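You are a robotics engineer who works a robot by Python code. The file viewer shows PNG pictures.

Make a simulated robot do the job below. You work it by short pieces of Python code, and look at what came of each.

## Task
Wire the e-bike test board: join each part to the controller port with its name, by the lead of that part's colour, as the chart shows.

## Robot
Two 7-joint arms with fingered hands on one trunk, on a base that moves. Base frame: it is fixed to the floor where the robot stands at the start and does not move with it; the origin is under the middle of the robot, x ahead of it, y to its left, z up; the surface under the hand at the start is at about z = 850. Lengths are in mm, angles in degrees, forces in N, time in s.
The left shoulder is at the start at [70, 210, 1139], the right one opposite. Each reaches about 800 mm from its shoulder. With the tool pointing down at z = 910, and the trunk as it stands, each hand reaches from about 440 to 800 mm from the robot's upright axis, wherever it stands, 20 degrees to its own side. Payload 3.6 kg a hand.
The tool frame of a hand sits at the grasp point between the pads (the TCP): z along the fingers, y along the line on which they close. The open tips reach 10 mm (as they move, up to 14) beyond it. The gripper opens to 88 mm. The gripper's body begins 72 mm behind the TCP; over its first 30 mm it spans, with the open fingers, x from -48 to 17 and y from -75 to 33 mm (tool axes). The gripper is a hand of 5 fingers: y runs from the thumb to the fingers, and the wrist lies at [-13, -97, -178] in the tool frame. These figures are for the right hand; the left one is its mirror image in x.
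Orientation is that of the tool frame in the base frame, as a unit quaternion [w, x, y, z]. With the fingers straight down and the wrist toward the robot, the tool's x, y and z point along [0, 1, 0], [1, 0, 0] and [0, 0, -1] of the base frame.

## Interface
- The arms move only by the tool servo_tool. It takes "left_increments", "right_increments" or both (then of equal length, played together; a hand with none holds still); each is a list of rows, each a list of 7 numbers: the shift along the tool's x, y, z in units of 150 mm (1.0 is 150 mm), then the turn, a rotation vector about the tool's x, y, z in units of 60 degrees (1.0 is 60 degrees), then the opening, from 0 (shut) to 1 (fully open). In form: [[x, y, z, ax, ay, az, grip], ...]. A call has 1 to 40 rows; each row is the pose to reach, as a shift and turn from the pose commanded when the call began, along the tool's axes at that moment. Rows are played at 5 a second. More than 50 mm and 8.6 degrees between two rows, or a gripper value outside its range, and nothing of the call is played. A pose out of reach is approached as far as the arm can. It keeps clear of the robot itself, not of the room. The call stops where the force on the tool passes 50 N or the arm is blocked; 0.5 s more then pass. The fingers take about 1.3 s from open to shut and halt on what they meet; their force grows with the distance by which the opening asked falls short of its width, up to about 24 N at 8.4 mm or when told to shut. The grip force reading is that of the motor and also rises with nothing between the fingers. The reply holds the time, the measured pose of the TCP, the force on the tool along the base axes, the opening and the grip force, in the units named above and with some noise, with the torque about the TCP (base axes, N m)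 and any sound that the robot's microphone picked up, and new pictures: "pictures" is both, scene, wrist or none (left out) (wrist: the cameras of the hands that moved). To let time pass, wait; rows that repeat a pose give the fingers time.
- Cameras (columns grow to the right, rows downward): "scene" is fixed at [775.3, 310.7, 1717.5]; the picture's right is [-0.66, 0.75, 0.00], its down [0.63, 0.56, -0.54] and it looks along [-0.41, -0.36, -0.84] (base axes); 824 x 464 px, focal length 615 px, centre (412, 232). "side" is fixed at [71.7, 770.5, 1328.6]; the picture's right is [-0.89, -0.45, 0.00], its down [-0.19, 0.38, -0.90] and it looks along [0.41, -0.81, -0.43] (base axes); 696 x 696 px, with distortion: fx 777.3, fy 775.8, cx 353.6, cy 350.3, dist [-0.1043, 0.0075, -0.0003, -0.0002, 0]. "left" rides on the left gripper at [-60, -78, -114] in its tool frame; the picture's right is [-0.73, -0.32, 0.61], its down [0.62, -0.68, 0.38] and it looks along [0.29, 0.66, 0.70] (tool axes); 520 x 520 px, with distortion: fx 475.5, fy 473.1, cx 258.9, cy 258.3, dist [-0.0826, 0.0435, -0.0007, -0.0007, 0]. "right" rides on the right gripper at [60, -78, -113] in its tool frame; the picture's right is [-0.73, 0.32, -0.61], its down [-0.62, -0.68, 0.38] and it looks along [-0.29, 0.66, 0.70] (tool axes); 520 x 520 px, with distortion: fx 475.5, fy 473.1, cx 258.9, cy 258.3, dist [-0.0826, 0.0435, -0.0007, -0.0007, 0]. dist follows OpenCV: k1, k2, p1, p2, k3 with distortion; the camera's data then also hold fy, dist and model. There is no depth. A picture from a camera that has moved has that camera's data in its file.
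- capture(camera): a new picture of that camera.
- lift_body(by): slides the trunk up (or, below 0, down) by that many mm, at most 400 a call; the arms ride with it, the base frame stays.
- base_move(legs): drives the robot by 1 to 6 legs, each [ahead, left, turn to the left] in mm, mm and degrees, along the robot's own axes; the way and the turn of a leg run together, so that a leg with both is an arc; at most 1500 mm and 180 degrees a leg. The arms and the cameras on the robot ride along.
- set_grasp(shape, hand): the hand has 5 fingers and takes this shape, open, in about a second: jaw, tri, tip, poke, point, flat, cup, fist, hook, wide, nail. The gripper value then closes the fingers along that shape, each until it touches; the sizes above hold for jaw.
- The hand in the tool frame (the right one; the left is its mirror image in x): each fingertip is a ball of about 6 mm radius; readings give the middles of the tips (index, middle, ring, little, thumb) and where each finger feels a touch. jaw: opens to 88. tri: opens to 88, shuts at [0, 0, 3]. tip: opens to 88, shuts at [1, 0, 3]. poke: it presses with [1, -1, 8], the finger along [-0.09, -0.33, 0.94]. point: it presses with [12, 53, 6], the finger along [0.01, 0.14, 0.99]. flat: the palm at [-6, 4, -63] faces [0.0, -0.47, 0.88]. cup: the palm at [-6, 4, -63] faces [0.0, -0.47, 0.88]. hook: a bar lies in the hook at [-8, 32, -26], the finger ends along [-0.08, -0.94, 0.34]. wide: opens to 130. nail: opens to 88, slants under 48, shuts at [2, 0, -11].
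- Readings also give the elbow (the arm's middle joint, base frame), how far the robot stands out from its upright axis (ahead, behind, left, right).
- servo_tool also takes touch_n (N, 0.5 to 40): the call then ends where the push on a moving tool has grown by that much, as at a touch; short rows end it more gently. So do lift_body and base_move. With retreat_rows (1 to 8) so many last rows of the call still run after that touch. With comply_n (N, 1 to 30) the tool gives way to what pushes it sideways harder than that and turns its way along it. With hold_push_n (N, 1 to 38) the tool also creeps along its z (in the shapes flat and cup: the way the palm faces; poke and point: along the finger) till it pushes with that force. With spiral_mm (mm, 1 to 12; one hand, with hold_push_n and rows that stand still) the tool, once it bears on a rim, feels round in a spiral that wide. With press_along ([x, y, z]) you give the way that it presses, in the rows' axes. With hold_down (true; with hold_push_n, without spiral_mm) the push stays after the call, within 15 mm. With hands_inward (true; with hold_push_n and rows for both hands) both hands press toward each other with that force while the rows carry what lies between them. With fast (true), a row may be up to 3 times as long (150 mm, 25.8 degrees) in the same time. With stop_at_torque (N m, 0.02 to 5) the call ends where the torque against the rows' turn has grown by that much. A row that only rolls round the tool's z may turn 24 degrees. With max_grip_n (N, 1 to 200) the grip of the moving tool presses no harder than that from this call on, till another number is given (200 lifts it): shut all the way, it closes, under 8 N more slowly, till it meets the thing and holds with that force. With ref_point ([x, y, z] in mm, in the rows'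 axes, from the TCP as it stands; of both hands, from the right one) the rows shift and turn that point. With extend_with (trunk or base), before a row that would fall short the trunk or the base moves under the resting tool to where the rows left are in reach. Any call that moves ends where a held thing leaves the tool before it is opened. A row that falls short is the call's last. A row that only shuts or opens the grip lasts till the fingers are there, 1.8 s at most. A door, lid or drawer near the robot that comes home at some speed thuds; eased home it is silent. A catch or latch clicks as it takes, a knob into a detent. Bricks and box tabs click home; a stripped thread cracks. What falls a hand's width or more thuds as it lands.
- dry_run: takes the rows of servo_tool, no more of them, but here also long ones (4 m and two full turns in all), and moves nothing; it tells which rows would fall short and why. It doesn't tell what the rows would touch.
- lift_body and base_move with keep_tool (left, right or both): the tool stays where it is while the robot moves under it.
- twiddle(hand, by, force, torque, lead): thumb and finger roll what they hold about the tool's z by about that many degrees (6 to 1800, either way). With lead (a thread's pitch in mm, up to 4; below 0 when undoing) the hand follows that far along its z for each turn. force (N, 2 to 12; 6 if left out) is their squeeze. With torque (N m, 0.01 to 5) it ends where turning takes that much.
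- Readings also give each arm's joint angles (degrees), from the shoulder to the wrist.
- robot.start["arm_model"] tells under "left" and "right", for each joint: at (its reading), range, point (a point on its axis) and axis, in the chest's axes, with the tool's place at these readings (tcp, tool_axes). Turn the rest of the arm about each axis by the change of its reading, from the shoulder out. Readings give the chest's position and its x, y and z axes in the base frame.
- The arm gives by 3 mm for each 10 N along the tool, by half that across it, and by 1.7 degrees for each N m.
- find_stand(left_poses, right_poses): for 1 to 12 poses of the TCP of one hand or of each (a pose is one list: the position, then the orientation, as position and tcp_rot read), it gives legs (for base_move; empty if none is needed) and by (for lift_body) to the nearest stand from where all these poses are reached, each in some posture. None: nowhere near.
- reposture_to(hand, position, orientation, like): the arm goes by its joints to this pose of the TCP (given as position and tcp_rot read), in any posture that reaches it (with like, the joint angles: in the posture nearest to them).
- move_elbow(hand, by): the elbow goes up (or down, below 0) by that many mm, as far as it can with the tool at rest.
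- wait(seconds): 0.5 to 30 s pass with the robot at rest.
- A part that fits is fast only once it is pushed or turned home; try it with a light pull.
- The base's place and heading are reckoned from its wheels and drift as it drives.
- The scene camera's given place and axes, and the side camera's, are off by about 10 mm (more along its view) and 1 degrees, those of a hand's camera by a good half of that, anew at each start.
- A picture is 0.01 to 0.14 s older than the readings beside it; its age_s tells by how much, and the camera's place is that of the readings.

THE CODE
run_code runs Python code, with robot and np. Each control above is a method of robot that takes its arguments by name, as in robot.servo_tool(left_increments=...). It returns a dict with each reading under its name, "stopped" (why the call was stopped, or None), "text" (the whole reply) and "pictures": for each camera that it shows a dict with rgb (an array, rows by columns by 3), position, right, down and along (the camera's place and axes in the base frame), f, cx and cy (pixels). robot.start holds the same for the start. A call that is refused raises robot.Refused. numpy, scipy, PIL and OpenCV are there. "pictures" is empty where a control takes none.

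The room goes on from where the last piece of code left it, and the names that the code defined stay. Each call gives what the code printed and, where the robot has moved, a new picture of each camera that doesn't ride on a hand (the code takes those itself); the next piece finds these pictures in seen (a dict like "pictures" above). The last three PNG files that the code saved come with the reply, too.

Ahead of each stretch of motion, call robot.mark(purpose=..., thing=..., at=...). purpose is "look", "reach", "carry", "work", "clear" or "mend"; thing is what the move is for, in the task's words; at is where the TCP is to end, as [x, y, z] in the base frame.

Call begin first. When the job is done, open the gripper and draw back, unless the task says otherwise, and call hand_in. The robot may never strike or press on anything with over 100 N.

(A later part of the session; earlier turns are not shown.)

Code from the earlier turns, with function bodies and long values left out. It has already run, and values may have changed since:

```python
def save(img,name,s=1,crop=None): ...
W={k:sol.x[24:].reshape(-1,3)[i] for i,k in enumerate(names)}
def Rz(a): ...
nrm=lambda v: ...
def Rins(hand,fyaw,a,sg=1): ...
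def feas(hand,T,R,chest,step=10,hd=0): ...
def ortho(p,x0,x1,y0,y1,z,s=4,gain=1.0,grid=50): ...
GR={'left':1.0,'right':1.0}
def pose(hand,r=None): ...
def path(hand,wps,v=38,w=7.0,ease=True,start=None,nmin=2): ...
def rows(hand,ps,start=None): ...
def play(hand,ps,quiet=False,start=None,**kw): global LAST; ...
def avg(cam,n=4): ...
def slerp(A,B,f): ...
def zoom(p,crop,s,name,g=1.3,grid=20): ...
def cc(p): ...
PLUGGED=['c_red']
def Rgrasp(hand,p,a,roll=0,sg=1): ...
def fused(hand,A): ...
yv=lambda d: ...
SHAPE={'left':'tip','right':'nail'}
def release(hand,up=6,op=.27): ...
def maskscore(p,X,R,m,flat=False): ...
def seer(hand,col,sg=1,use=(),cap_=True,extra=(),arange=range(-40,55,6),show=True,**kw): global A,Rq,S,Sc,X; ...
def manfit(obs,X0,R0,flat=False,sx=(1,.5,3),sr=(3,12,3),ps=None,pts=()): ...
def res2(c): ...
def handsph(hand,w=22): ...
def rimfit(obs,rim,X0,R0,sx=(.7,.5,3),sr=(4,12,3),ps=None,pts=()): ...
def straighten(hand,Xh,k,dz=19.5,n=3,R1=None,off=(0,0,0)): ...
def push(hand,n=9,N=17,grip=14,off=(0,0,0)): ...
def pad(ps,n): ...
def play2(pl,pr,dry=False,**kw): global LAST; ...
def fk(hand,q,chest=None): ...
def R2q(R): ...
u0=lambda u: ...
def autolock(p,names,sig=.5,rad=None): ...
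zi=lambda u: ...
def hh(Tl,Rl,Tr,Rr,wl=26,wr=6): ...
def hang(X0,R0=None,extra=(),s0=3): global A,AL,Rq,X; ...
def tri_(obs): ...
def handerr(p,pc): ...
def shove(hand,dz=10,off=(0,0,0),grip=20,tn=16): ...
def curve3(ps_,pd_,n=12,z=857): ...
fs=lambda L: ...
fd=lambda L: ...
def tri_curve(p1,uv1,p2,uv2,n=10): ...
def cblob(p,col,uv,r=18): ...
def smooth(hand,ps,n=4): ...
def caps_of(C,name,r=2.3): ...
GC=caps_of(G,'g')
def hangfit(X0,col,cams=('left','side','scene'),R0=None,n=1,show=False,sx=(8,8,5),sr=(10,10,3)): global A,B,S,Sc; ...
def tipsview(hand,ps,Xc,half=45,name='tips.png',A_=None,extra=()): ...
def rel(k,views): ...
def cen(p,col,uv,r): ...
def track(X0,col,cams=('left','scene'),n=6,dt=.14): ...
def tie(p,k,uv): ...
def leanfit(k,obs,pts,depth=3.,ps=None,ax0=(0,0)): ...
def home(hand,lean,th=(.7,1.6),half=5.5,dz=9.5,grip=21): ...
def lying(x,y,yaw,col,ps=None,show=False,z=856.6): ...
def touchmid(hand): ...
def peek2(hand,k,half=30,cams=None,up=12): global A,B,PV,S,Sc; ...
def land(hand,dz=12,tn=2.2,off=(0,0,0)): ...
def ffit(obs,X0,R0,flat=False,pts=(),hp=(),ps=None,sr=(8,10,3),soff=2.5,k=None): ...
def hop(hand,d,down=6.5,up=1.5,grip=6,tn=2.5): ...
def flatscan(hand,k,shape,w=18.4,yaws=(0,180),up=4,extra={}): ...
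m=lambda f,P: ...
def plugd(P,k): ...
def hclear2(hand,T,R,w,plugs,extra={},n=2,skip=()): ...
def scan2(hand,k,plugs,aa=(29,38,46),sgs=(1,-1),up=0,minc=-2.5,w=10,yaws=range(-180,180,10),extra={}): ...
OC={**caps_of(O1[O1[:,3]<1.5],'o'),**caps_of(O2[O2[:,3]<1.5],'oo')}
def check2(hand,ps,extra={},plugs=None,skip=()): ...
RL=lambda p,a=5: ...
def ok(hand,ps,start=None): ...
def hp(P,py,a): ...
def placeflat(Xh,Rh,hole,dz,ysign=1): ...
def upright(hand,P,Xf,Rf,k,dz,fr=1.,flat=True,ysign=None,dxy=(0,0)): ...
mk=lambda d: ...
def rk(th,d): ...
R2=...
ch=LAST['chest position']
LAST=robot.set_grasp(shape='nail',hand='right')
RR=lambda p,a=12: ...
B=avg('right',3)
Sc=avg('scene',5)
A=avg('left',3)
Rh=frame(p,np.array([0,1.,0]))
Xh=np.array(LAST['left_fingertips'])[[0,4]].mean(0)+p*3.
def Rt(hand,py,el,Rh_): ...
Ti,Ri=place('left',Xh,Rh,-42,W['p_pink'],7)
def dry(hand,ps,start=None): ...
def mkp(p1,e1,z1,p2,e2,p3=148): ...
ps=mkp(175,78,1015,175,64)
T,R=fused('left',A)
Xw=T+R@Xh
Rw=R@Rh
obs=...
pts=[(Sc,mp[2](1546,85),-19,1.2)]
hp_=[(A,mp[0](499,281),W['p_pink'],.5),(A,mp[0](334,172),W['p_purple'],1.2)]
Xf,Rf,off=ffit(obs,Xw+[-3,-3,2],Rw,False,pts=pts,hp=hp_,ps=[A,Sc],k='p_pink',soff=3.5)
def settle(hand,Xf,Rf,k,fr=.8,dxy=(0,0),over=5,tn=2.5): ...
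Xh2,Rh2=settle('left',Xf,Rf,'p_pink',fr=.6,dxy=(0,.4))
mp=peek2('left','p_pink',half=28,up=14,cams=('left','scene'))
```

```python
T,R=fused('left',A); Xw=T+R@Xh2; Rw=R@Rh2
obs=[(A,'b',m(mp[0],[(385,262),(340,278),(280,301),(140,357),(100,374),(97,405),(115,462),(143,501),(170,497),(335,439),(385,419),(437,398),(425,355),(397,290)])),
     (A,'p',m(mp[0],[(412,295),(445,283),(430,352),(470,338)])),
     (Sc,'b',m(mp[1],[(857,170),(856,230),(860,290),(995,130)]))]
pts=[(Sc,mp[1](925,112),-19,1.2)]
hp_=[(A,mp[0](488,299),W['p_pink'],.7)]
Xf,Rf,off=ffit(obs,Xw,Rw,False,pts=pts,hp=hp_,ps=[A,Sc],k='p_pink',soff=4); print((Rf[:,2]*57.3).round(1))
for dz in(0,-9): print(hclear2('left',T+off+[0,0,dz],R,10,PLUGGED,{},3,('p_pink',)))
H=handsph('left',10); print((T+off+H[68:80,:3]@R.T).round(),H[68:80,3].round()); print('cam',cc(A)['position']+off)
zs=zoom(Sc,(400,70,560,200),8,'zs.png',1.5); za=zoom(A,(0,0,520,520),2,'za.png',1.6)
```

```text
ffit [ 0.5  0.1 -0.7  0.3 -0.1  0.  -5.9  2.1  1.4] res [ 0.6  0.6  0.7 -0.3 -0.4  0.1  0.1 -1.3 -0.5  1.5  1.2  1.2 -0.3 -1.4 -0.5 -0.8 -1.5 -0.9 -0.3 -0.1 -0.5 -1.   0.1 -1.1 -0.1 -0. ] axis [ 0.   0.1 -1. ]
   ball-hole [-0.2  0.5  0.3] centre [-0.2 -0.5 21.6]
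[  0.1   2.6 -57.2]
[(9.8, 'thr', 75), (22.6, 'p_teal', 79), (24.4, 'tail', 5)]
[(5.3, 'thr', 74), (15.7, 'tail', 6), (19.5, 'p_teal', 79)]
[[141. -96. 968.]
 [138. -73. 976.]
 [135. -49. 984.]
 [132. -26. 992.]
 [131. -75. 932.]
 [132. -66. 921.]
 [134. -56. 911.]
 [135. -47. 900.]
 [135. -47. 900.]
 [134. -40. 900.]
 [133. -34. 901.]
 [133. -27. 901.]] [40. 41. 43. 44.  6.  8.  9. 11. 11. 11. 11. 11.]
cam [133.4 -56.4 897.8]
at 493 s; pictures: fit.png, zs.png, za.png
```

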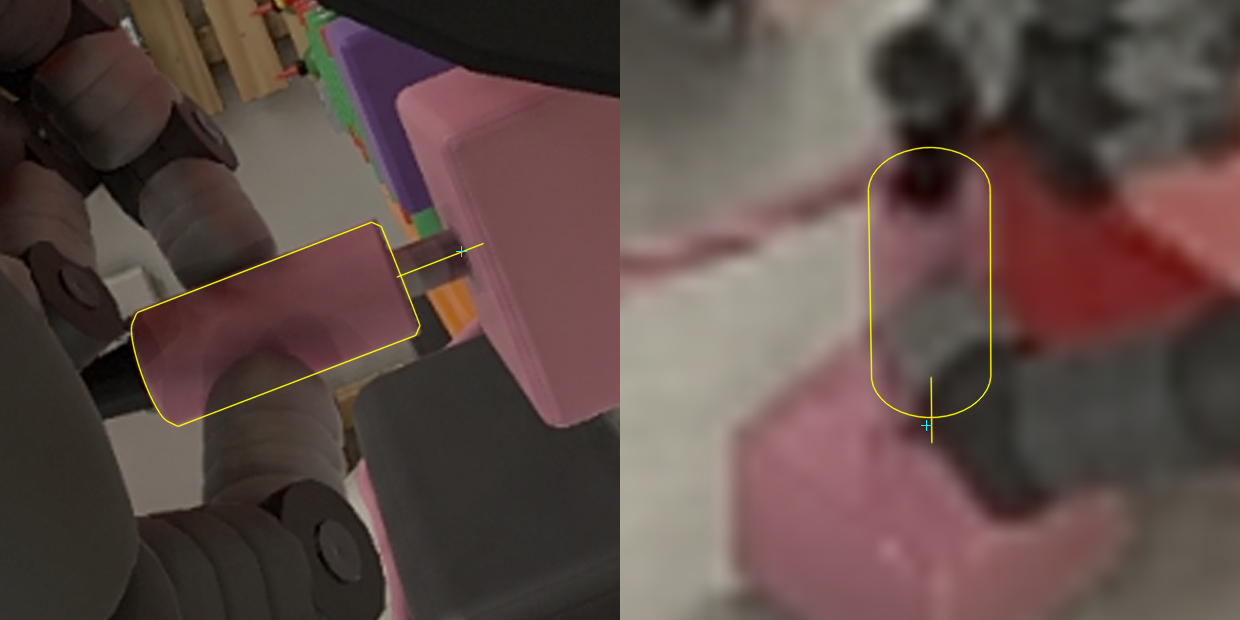

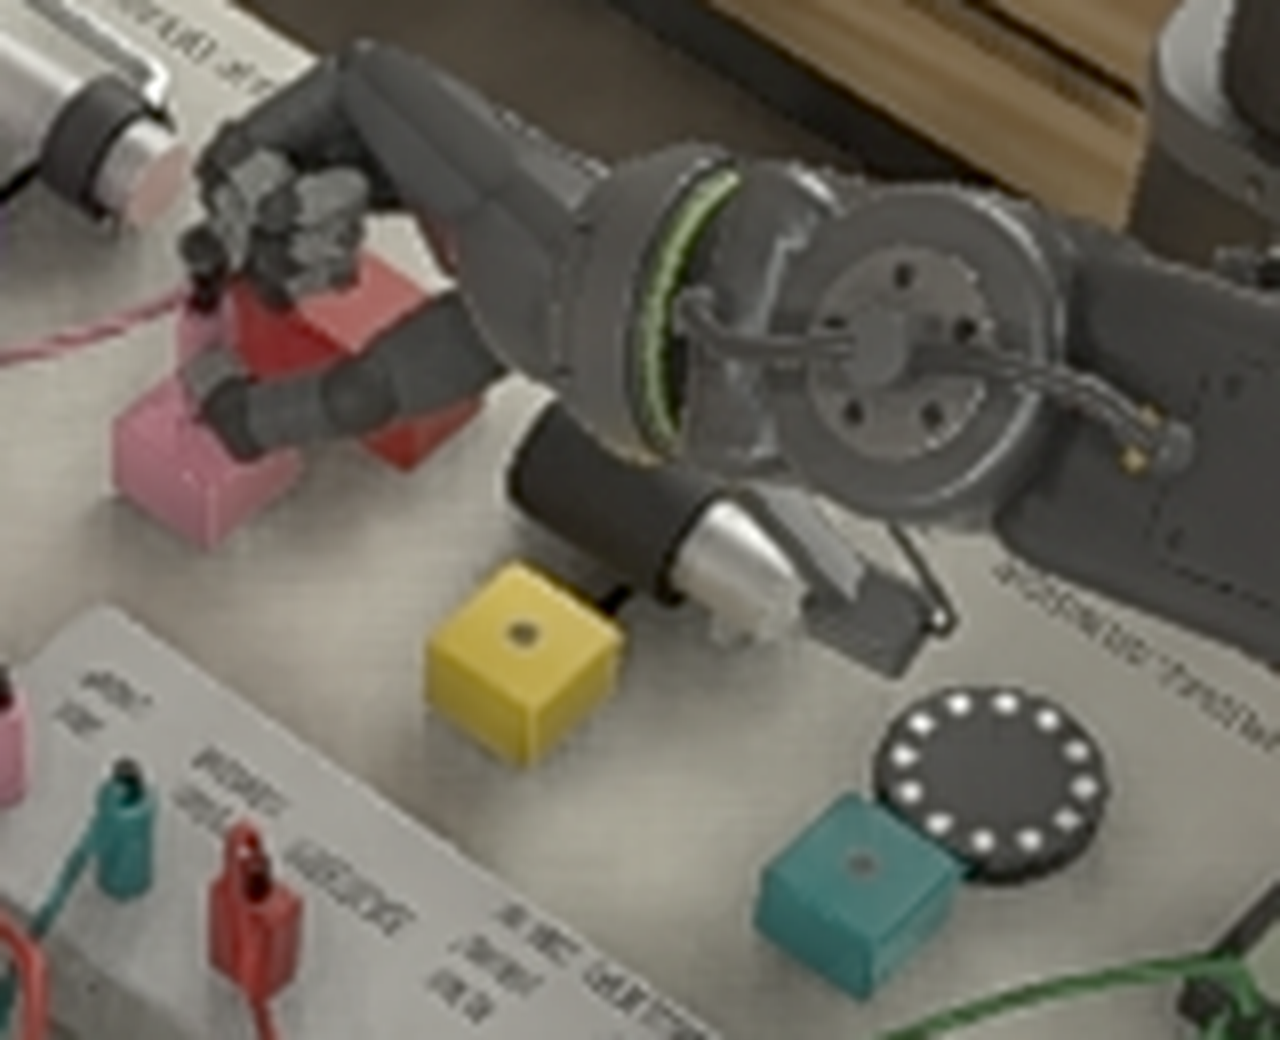

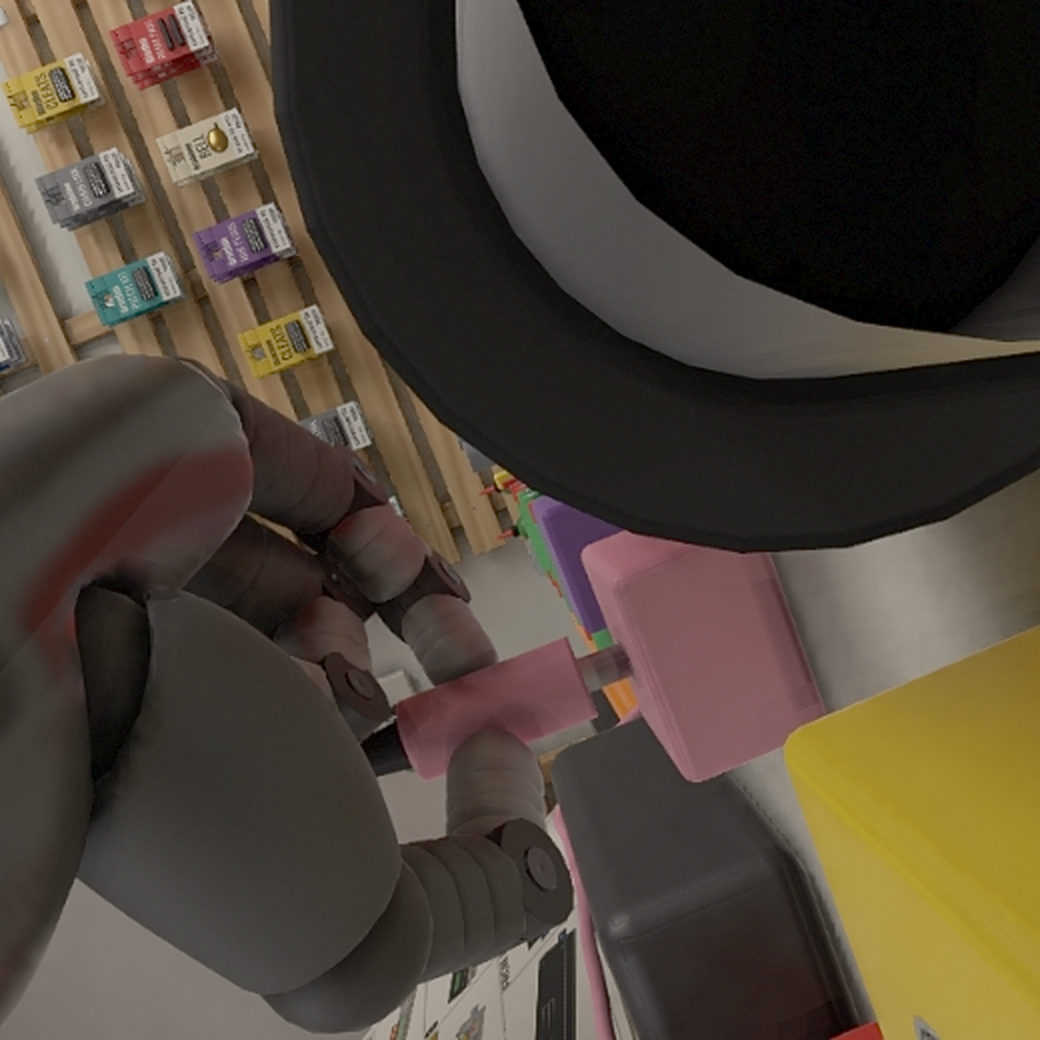

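```python
r=home('left',(0,-.5),half=5,dz=8.5); print(r)
```

```text
t 494.4 left pos [184.0, -206.2, 902.5] F [-0.3, 0.0, 2.3] M [0.05, 0.02, 0.01] w 7.2 gf 7.6 q [8.7, 12.7, -89.3, 88.5, -31.2, -6.3, -30.4] chest 1387.3 stopped None
   > left_touch: [[-2.5, 4.7, -10.5], -, -, -, [-3.3, -8.5, -11.0]]
   > left joints allow a turn about the tool's z of: [70.0, -70.0]
t 495.5 left pos [184.2, -205.5, 897.3] F [0.8, -0.6, 12.5] M [0.09, 0.08, -0.02] w 5.3 gf 20.7 q [8.0, 12.3, -88.3, 87.0, -31.8, -4.7, -30.6] chest 1386.1 stopped None
   > left_touch: [[-4.0, 4.7, -8.4], -, -, -, [-2.4, -7.4, -8.5]]
   > left joints allow a turn about the tool's z of: [70.0, -70.0]
[[-3.1, 8.4, -9.2], [7.3, -0.9, -48.7], [20.9, -4.2, -54.6], [30.8, -4.8, -58.7], [0.1, -9.1, -11.5]]
False
at 495 s; pictures: scene, side
```

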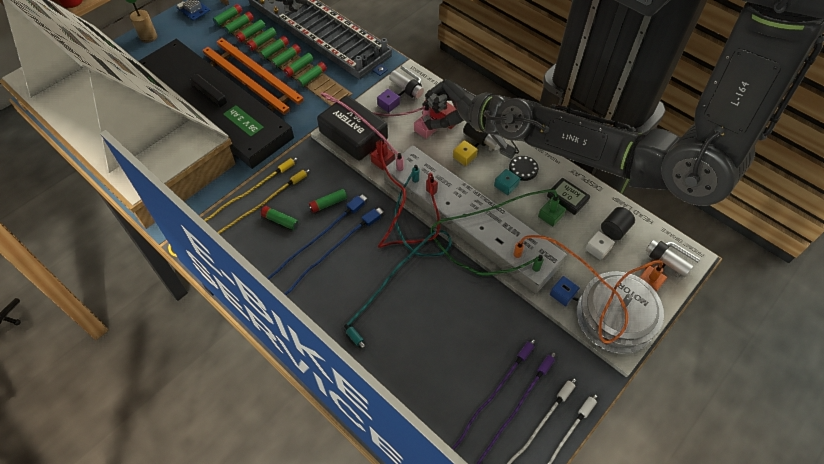

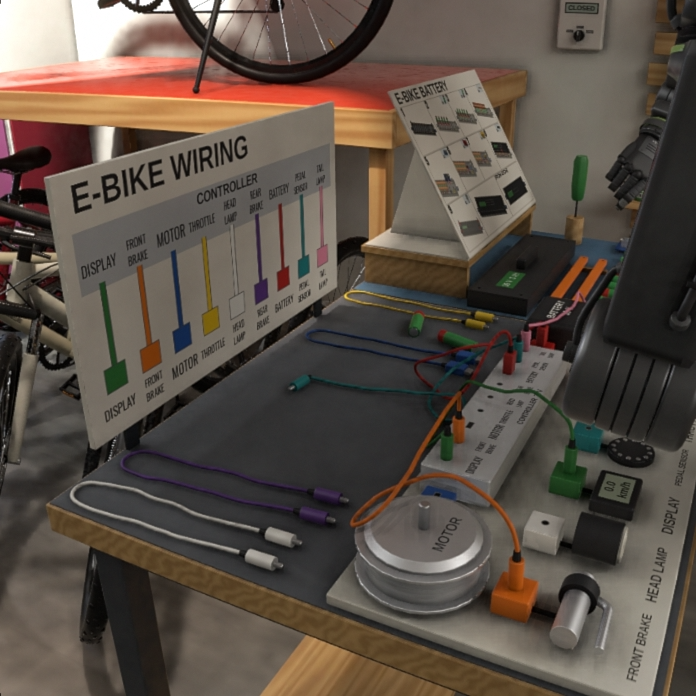

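```python
mp=peek2('left','p_pink',half=28,up=14,cams=('left','scene'))
```

```text
left p_pink [455. 252.] scene p_pink [926. 420.]
at 495 s; pictures: peek.png
```

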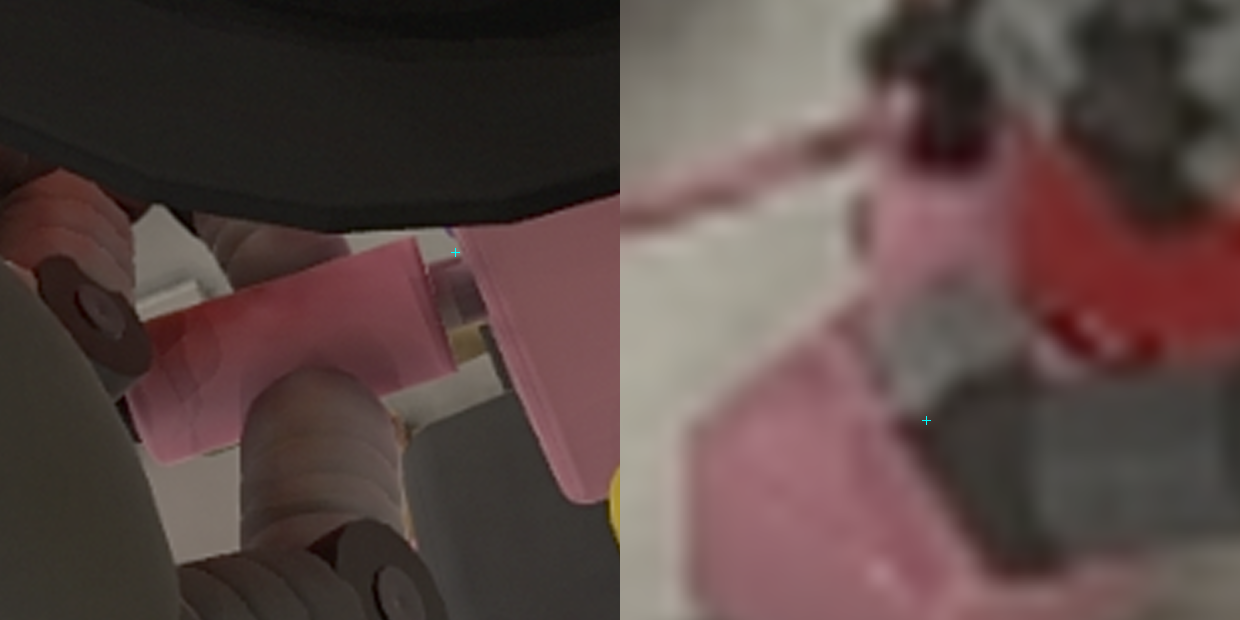

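```python
T,R=pose('left'); o=np.array([2.0,-.5,0])
play('left',[(T+o*.5+[0,0,2],R,0),(T+o+[0,0,2.5],R,0),(T+o+[0,0,0],R,0),(T+o*1.15+[0,0,-3.5],R,0),(T+o*1.25+[0,0,-6],R,0)],max_grip_n=23,touch_n=12); print((pose('left')[0]-T).round(1),LAST['left_fingertips'])
```

```text
t 497.4 left pos [186.8, -206.9, 892.2] F [-0.5, -0.9, 5.4] M [0.07, 0.02, 0.06] w 5.3 gf 23.6 q [8.0, 12.0, -87.9, 86.0, -31.8, -3.8, -30.5] chest 1385.7 stopped stopped in row 5 (left hand): the force on the tool changed by as much as was asked; the commanded pose now lies on the row's line, as far along as the tool got
   > left_touch: [[-3.2, 6.4, -10.0], -, -, -, [-2.4, -6.9, -9.2]]
   > left joints allow a turn about the tool's z of: [70.0, -70.0]
   > heard: snap
   > stopped in row 5 (left hand): the force on the tool changed by as much as was asked; the commanded pose now lies on the row's line, as far along as the tool got
[ 2.6 -1.4 -5.1] [[-3.6, 8.4, -11.6], [7.3, -0.9, -48.7], [20.9, -4.2, -54.6], [30.8, -4.8, -58.7], [-1.5, -10.0, -12.6]]
at 497 s; pictures: scene, side
```

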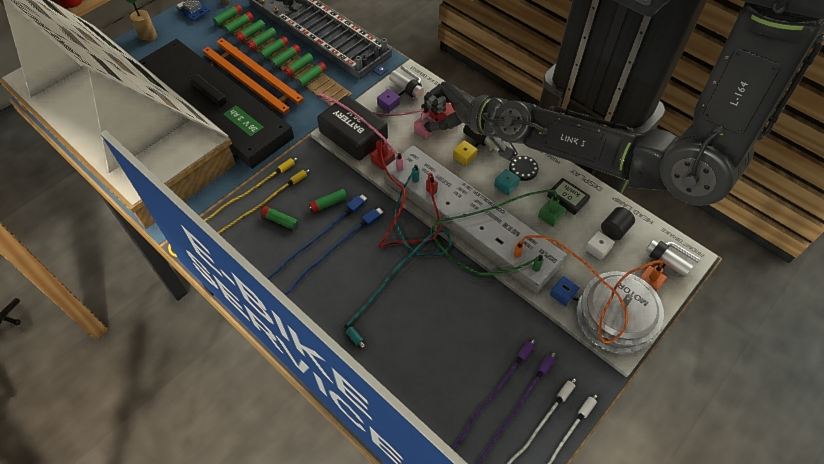

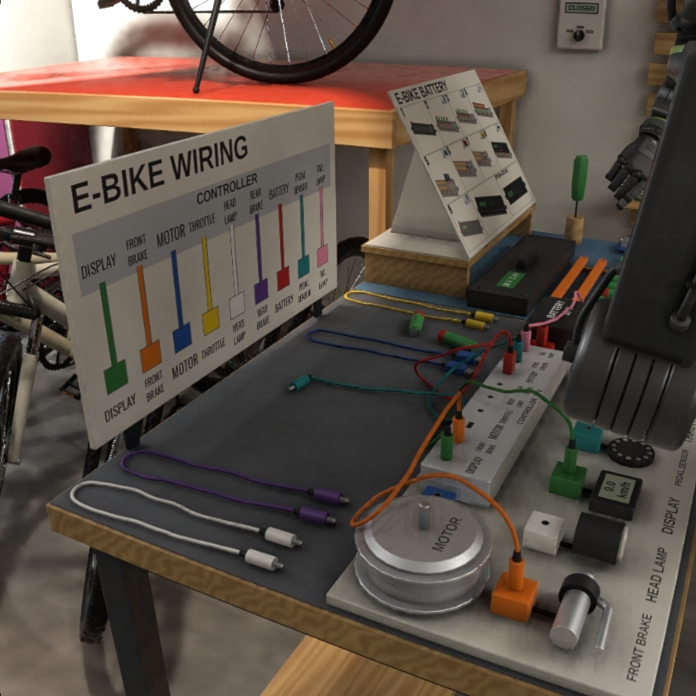

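```python
PLUGGED.append('p_pink')
S=avg('side',8); Sc=avg('scene',8)
Xb2,yb2=lying(381.5,-138.5,180,'blue'); Xb1,yb1=lying(382,-176.4,180,'blue')
save(ortho(cc(Sc),330,520,-300,-60,859,5,1.6,grid=20),'o.png')
old=dict(SHAPE); SHAPE['left']=SHAPE['right']='tip'
def motor_d(P):
    rho=np.hypot(P[:,0]-272,P[:,1]-266); d=[]
    for r_,z1 in((55,898),(46,907)): q=np.c_[rho-r_,P[:,2]-z1]; d.append(np.linalg.norm(np.maximum(q,0),axis=1)+np.minimum(q.max(1),0))
    return np.minimum(*d)
for k in('c_blue','p_blue'):
    for h in('left','right'):
        for a in(30,37,45):
            R=Rins(h,0,a,1); T=W[k]+[0,0,14+5]-R@np.array([0,-.5,2.8]); H=handsph(h,14)
            print(k,h,a,int(min(feas(h,T,R,ch,15)[0],feas(h,T+[0,0,50],R,ch,15)[0])),hclear2(h,T,R,14,PLUGGED,{},3,(k,'motor')),'motor',(motor_d(T+H[:,:3]@R.T)-H[:,3]).min().round(1))
for X_ in(Xb2,Xb1):
    for h in('left','right'):
        for a in(30,37):
            R=Rgrasp(h,yv(180),a,0,1); T=np.array([X_[0]+3,X_[1],856.8])-R@np.array([0,-.5,2.8]); print(X_[:2],h,a,int(feas(h,T,R,ch,15)[0]),hclear2(h,T,R,20,PLUGGED,caps_of(R2[1:11],'r2_'),2,('mat',)))
SHAPE.update(old)
```

```text
autofit [ 0.3 -0.6 -1.2  5.  -0.  -2.7] n [17, 24] medres 0.91 X [ 382.7 -137.9  856.3] axis [-1.   0.1  0. ] tip [ 359.7 -135.9  856.4]
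autofit [ 0.4  0.3  0.  -3.4  0.1 -2.3] n [15, 22] medres 0.59 X [ 382.  -176.7  856.2] axis [-1.  -0.1 -0. ] tip [ 358.9 -178.   856.1]
c_blue left 30 19 [(8.2, 'in_c_orange', 13), (11.5, 'ctl', 0), (15.3, 'hl', 78)] motor 102.1
c_blue left 37 16 [(8.1, 'in_c_orange', 13), (11.5, 'ctl', 0), (33.0, 'hl', 77)] motor 105.8
c_blue left 45 14 [(7.8, 'in_c_orange', 14), (11.5, 'ctl', 0), (41.5, 'in_c_green', 17)] motor 111.1
c_blue right 30 29 [(5.6, 'in_c_orange', 2), (11.5, 'ctl', 0), (27.8, 'p_teal', 75)] motor 117.9
c_blue right 37 26 [(5.4, 'in_c_orange', 2), (11.5, 'ctl', 0), (38.0, 'in_c_green', 27)] motor 118.7
c_blue right 45 24 [(5.0, 'in_c_orange', 3), (11.5, 'ctl', 0), (37.7, 'in_c_green', 27)] motor 119.6
p_blue left 30 22 [(8.3, 'ctl', 2), (10.6, 'fb', 75), (15.3, 'in_p_orange', 74)] motor 4.8
p_blue left 37 19 [(9.0, 'ctl', 2), (17.9, 'in_p_orange', 75), (23.0, 'in_c_green', 27)] motor 5.2
p_blue left 45 16 [(9.5, 'ctl', 1), (21.1, 'in_c_green', 27), (23.1, 'in_p_orange', 75)] motor 5.2
p_blue right 30 24 [(10.7, 'ctl', 13), (19.2, 'in_p_green', 75), (21.6, 'p_green', 75)] motor 3.2
p_blue right 37 25 [(10.8, 'ctl', 12), (21.0, 'in_p_green', 75), (25.7, 'in_c_green', 12)] motor 3.6
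p_blue right 45 25 [(10.8, 'ctl', 12), (25.6, 'in_c_green', 13), (25.8, 'in_p_green', 75)] motor 4.0
[ 382.7 -137.9] left 30 -99 [(15.8, 'r2_8', 21), (17.2, 'r2_7', 21)]
[ 382.7 -137.9] left 37 -99 [(16.2, 'r2_8', 21), (20.2, 'r2_7', 21)]
[ 382.7 -137.9] right 30 23 [(20.4, 'r2_8', 9), (21.0, 'r2_7', 9)]
[ 382.7 -137.9] right 37 11 [(20.6, 'r2_8', 7), (22.8, 'r2_7', 7)]
[ 382.  -176.7] left 30 -99 [(-3.3, 'cell2', 2), (30.6, 'cell1', 49)]
[ 382.  -176.7] left 37 -99 [(-3.3, 'cell2', 2), (24.6, 'cell1', 49)]
[ 382.  -176.7] right 30 19 [(-1.1, 'cell2', 13), (45.7, 'cell1', 57)]
[ 382.  -176.7] right 37 9 [(-1.0, 'cell2', 13), (38.4, 'cell1', 68)]
at 497 s; pictures: o.png
```

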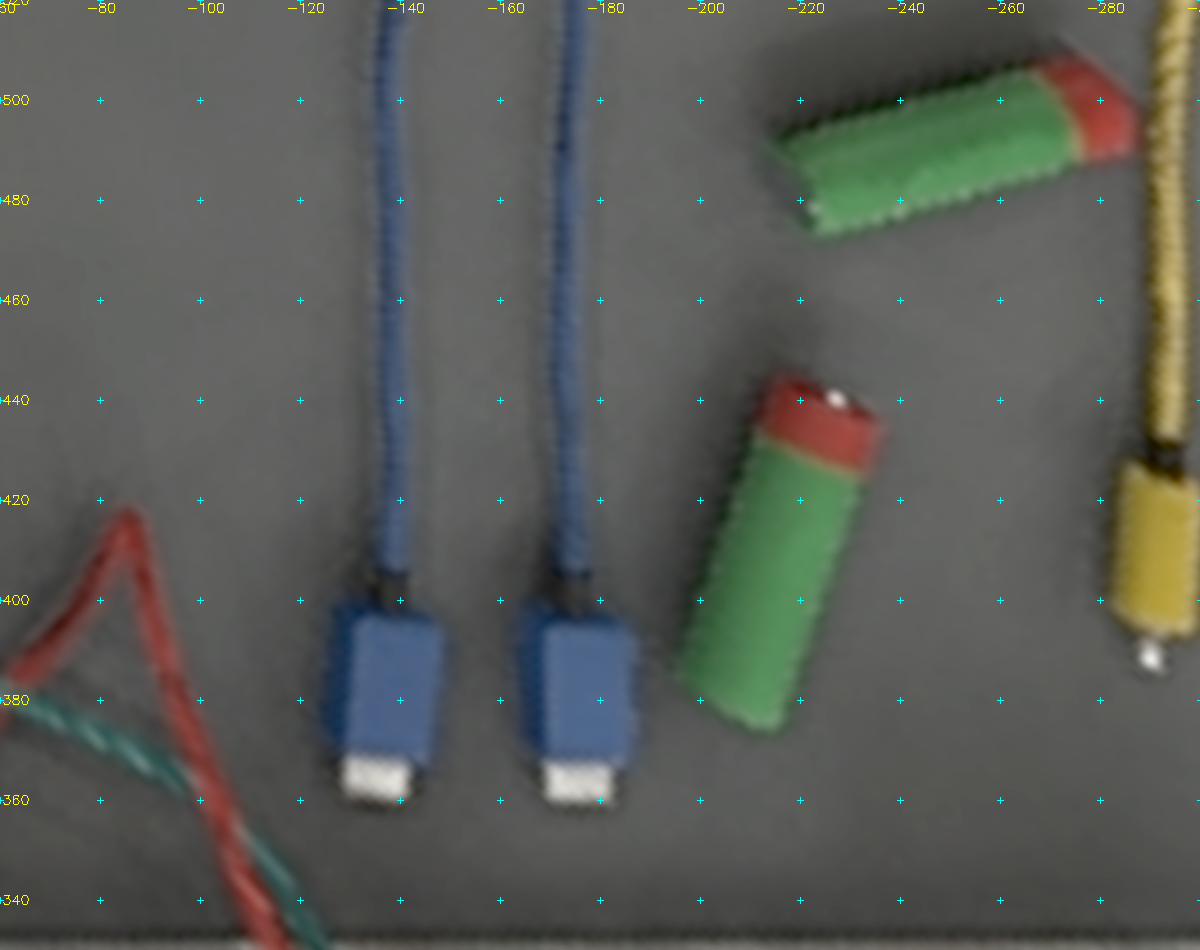

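```python
T,R=pose('left'); f=nrm(R[:,2]*[1,1,0]); Rl_=RL(195,10)
pl=[(T+[0,0,2],R,0),(T+[0,0,2],R,.12),(T+[0,0,2],R,.22),(T+[0,0,2],R,.22),(T+[0,0,10]-f*2,R,.22),(T+[0,0,25]-f*6,R,.22)]
GR['left']=.22; pl+=path('left',[(T+[5,25,90]-f*15,R,.25),((290,60,1070),slerp(R,Rl_,.45),.3),((375,325,1030),Rl_,.3)],v=40,w=7.5,start=(pl[-1][0],R)); GR['left']=0
check2('left',pl[5:],{**OC,**GC}); print(dry('left',pl))
Rg=Rgrasp('right',yv(177),32,0,1); PT=np.array([0,-.5,2.8]); Tg=np.array([Xb2[0]+4,Xb2[1],856.8])-Rg@PT
pr=path('right',[((350,-280,1000),slerp(pose('right')[1],Rg,.6),.3),(Tg+[0,-10,70],Rg,.3),(Tg+[0,0,34],Rg,.3)],v=30,w=6)
check2('right',pr,caps_of(R2[1:11],'r2_')); print(dry('right',pr))
```

```text
left 18 margin [37, 39, 35, 27, 20, 14, 9, 6, 3, 3, 5, 8, 13, 19, 26, 34, 28, 26]
  clear [((4.3, 'in_p_pink', 0), 0), ((11.8, 'in_p_pink', 0), 1), ((46.2, 'in_p_pink', 0), 2), ((71.6, 'g1', 79), 4)]
every row is in reach
right 16 margin [34, 39, 39, 37, 36, 29, 29, 29, 29, 29, 27, 26, 23, 22, 23, 23]
  clear [((17.6, 'r2_7', 3), 15), ((23.4, 'r2_7', 3), 14), ((39.0, 'r2_6', 3), 13), ((60.5, 'r2_5', 3), 12)]
right hand would fall short: row 7, 8, 9, 10, 11, 12, 13, 14, 15, 16 (row 7: joint 1, 2, 7 at its end (1 is at the shoulder); short by 20.0 mm and 4.0 degrees; another posture of the arm reaches the last pose; with extend_with the robot looks for a place from which the rows are in reach)
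at 497 s; pictures: scene, side
```

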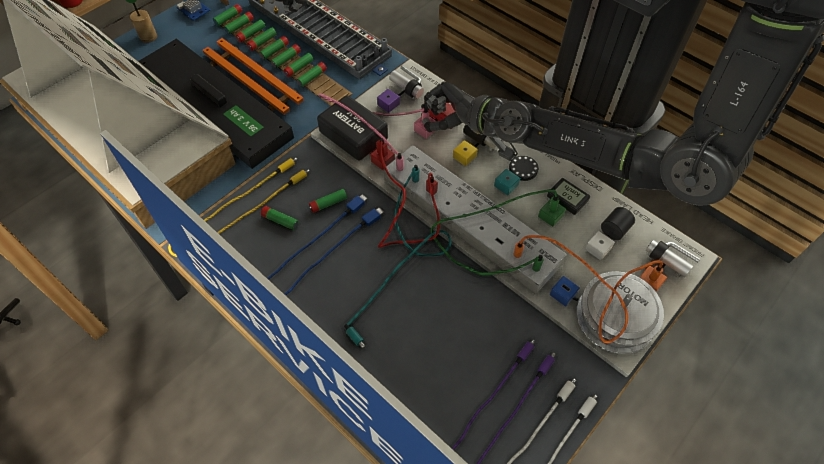

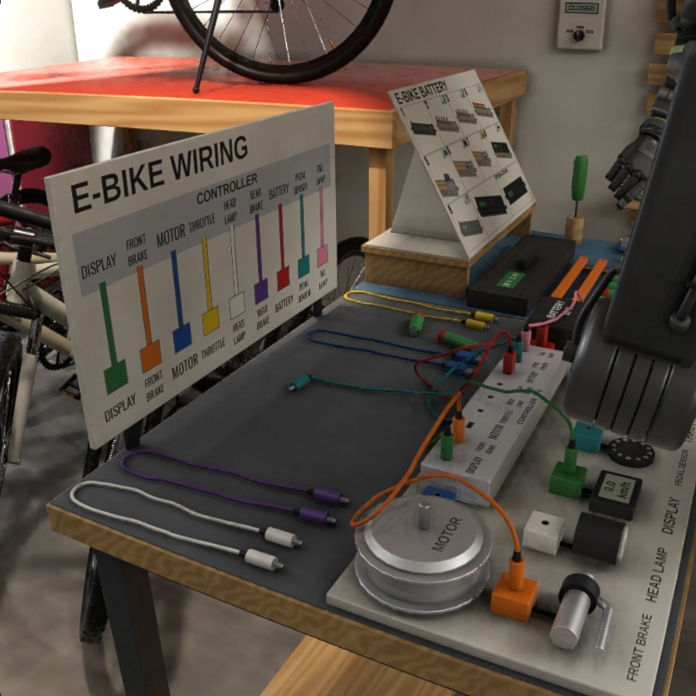

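```python
Tr,Rr=pose('right')
def mkr(P,Rm): return path('right',[(P,Rm,.3),(Tg+[-5,-10,85],Rg,.3),(Tg+[0,0,34],Rg,.3)],v=36,w=7.5)
for P in((330,-280,1010),(340,-200,1010),(360,-160,1020)):
    for hd in(-15,0,20):
        out=[]
        for pit in(35,50,65,80):
            ps=mkr(P,Rins('right',hd,pit,1)); t=dry('right',ps); out.append('ok%d'%len(ps) if 'every' in t else t[t.find('(')+1:t.find('(')+22])
        print(P,hd,out)
```

```text
(330, -280, 1010) -15 ['ok21', 'ok19', 'ok17', 'row 9: joint 1, 2, 7 ']
(330, -280, 1010) 0 ['ok21', 'row 10: joint 1 at it', 'row 10: joint 1 at it', 'row 8: joint 1, 2, 7 ']
(330, -280, 1010) 20 ['row 8: joint 1 at its', 'row 10: joint 1 at it', 'row 10: joint 1, 7 at', 'row 8: joint 2, 7 at ']
(340, -200, 1010) -15 ['ok24', 'ok22', 'ok20', 'row 11: joint 1, 2 at']
(340, -200, 1010) 0 ['ok23', 'row 8: joint 1 at its', 'row 9: joint 1 at its', 'row 10: joint 1, 2 at']
(340, -200, 1010) 20 ['row 8: joint 1 at its', 'row 9: joint 1 at its', 'row 10: joint 1, 2 at', 'row 10: joint 1, 2, 7']
(360, -160, 1020) -15 ['ok25', 'ok23', 'ok21', 'row 11: joint 1, 2 at']
(360, -160, 1020) 0 ['ok25', 'ok23', 'row 10: joint 1, 2 at', 'row 11: joint 1, 2 at']
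(360, -160, 1020) 20 ['row 8: joint 1 at its', 'row 9: joint 1 at its', 'row 11: joint 1, 2 at', 'row 10: joint 1, 2, 7']
at 497 s; pictures: scene, side
```

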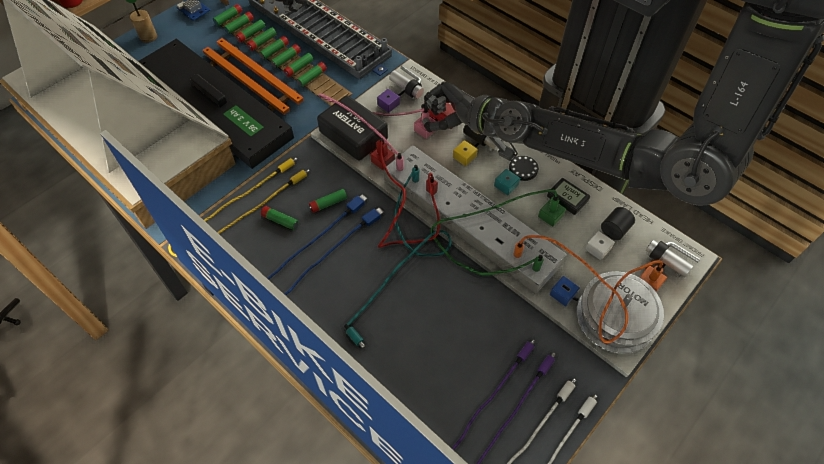

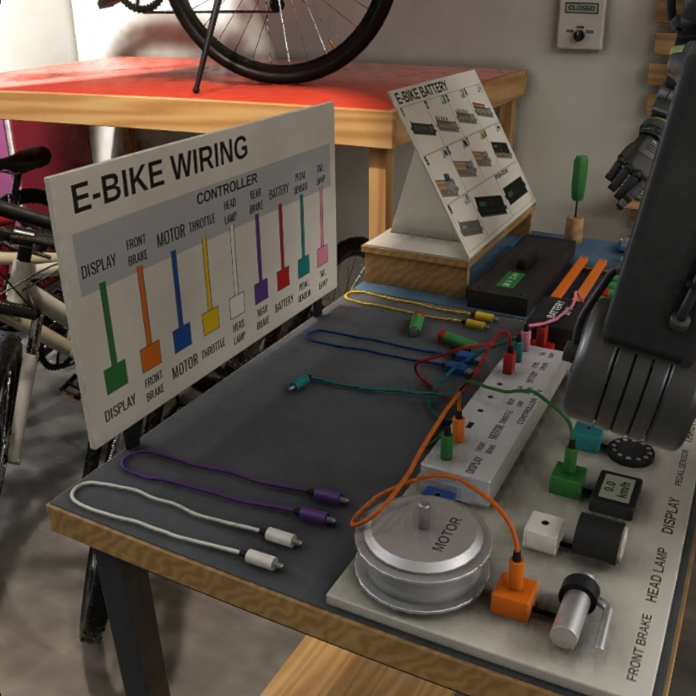

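```python
robot.mark(purpose='reach',thing='blue lead (first plug), while the left hand clears the pink socket',at=[float(x) for x in Tg])
LAST=robot.set_grasp(shape='tip',hand='right'); SHAPE['right']='tip'; GR['right']=1.
pr=mkr((330,-280,1010),Rins('right',-15,50,1)); Tr,Rr=pose('right'); pr=[(Tr,Rr,1.)]*3+pr
n=max(len(pl),len(pr)); print([int(hh(a[0],a[1],b[0],b[1],20,60)) for a,b in zip(pad(pl,n),pad(pr,n))])
d=robot.dry_run(left_increments=rows('left',pad(pl,n)),right_increments=rows('right',pad(pr,n)))['text'].split('\n')[0]; print(n,d)
if 'every row' in d:
    play2(pl,pr)
    B=avg('right',3); Xb2,yb2=lying(Xb2[0],Xb2[1],177,'blue',[B],show=True); print(Xb2,yb2)
    zb=zoom(B,(0,0,520,520),2,'zb.png',1.6)
```

```text
[244, 244, 244, 230, 203, 179, 163, 153, 142, 139, 149, 165, 182, 198, 217, 235, 255, 275, 296, 323, 357, 383, 394]
23 every row is in reach
t 504.8 left pos [375.9, 326.0, 1030.7] F [-0.3, -0.2, 0.2] M [0.0, 0.05, -0.01] w 24.9 gf 0.0 q [80.9, 78.8, -113.6, 100.5, 127.4, -49.4, -75.0] chest 1387.6 stopped None
   > left joints allow a turn about the tool's z of: [80.0, -40.0]
   > right joints allow a turn about the tool's z of: [170.0, -20.0]
t 504.8 right pos [388.7, -138.3, 893.6] F [-0.5, -0.5, -0.1] M [-0.03, 0.03, 0.01] w 26.3 gf 0.0 q [41.5, 32.2, -72.9, 61.7, 108.5, -72.0, -65.6] chest 1387.6 stopped None
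   > left joints allow a turn about the tool's z of: [80.0, -40.0]
   > right joints allow a turn about the tool's z of: [170.0, -20.0]
autofit [ 0.7  0.2  0.9  3.2  0.4 -6.6] n [32] medres 0.28 X [ 381.8 -138.   855.9] axis [-1.   0.1 -0. ] tip [ 358.9 -135.5  855.8]
[ 381.8 -138.   855.9] 173.74473695562565
at 505 s; pictures: scene, side, fit.png, zb.png
```

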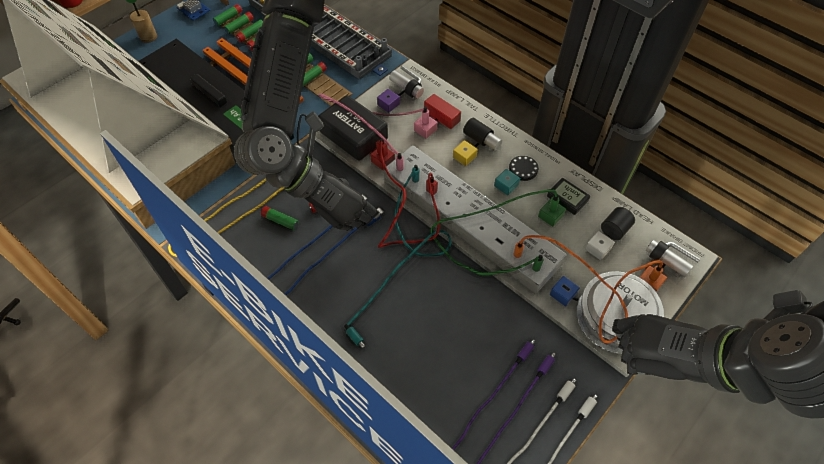

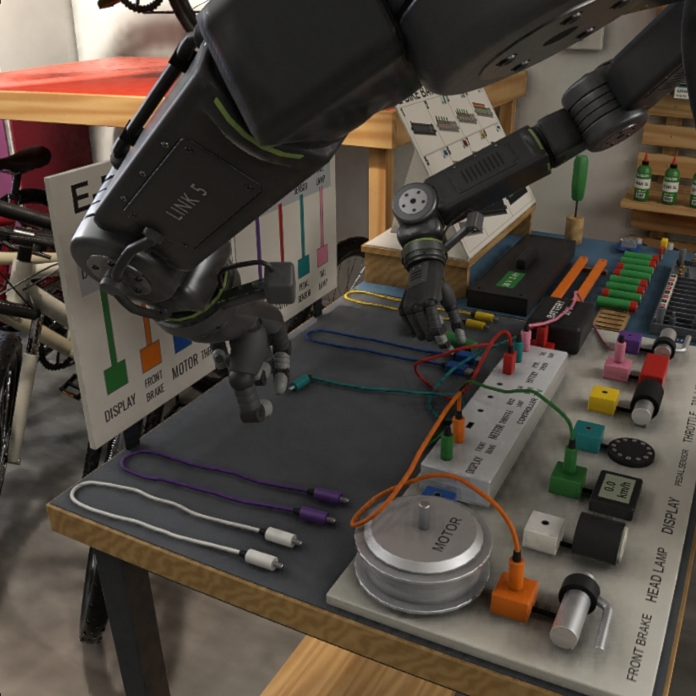

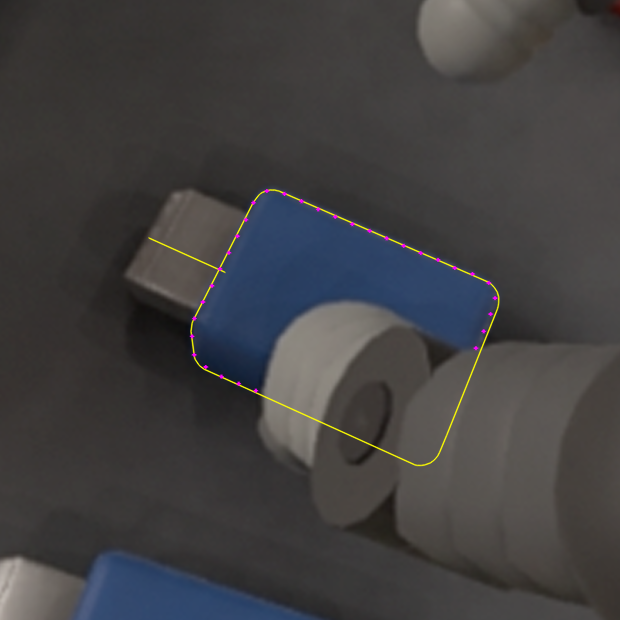

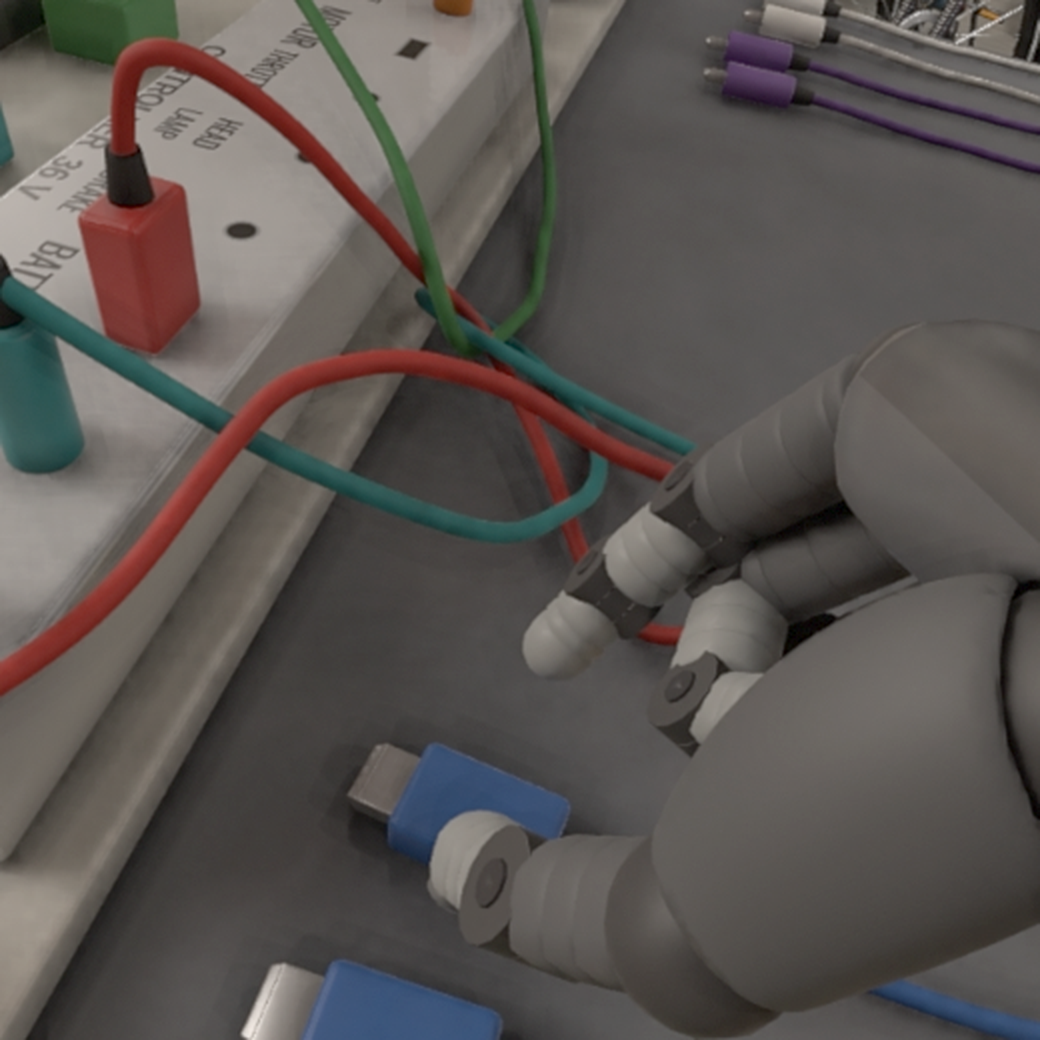

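```python
def pickf(hand,X,yw,a,back=5,op=.25,grip=8,bias=0.,sg=1):
    P=A if hand=='left' else B; st=fused(hand,P); Rg=Rgrasp(hand,yv(yw),a,0,sg)
    Tg=np.array([X[0],X[1],858.5])-yv(yw)*back+Rg[:,1]*bias-Rg@np.array([0,-.3,2.8])
    play(hand,path(hand,[(Tg+[0,0,12],Rg,op),(Tg,Rg,op)],v=11,w=4,start=st),start=st,quiet=True)
    T0,R0=pose(hand); play(hand,[(T0,R0,op)]*3,hold_push_n=2,press_along=list(R0.T@[0,0,-1]),quiet=True)
    T0,R0=pose(hand); play(hand,[(T0+[0,0,.8],R0,0)]*2,max_grip_n=grip); print(LAST[hand+'_fingertips'])
pickf('right',Xb2,yb2,33)
B=avg('right',3); Xg,yg=lying(Xb2[0],Xb2[1],yb2,'blue',[B],show=True); print(Xg,yg)
T,R=fused('right',B); print(T+np.array(LAST['right_fingertips'])[[0,4]]@R.T)
```

```text
t 508.4 right pos [388.5, -138.0, 860.0] F [-0.1, -0.5, 0.7] M [-0.02, -0.02, 0.0] w 15.0 gf 4.0 q [39.5, 27.3, -71.6, 50.7, 109.3, -71.6, -70.5] chest 1387.6 stopped None
   > right_touch: [[0.8, 10.6, 3.7], -, -, -, [-0.1, -9.8, 4.5]]
   > right joints allow a turn about the tool's z of: [170.0, -10.0]
[[0.6, 13.5, 2.3], [-6.6, -3.3, -46.0], [-20.1, -5.9, -51.0], [-29.5, -7.0, -55.8], [1.6, -12.4, 2.8]]
autofit [ 0.4 -2.8 -1.8 -0.6 -0.3 -0.5] n [36] medres 0.38 X [ 384.  -135.4  856.2] axis [-1.   0.1  0. ] tip [ 361.  -133.1  856.3]
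[ 384.  -135.4  856.2] 174.3522467614054
[[ 388.8 -124.   859.1]
 [ 384.9 -149.6  859.2]]
at 508 s; pictures: scene, side, fit.png
```

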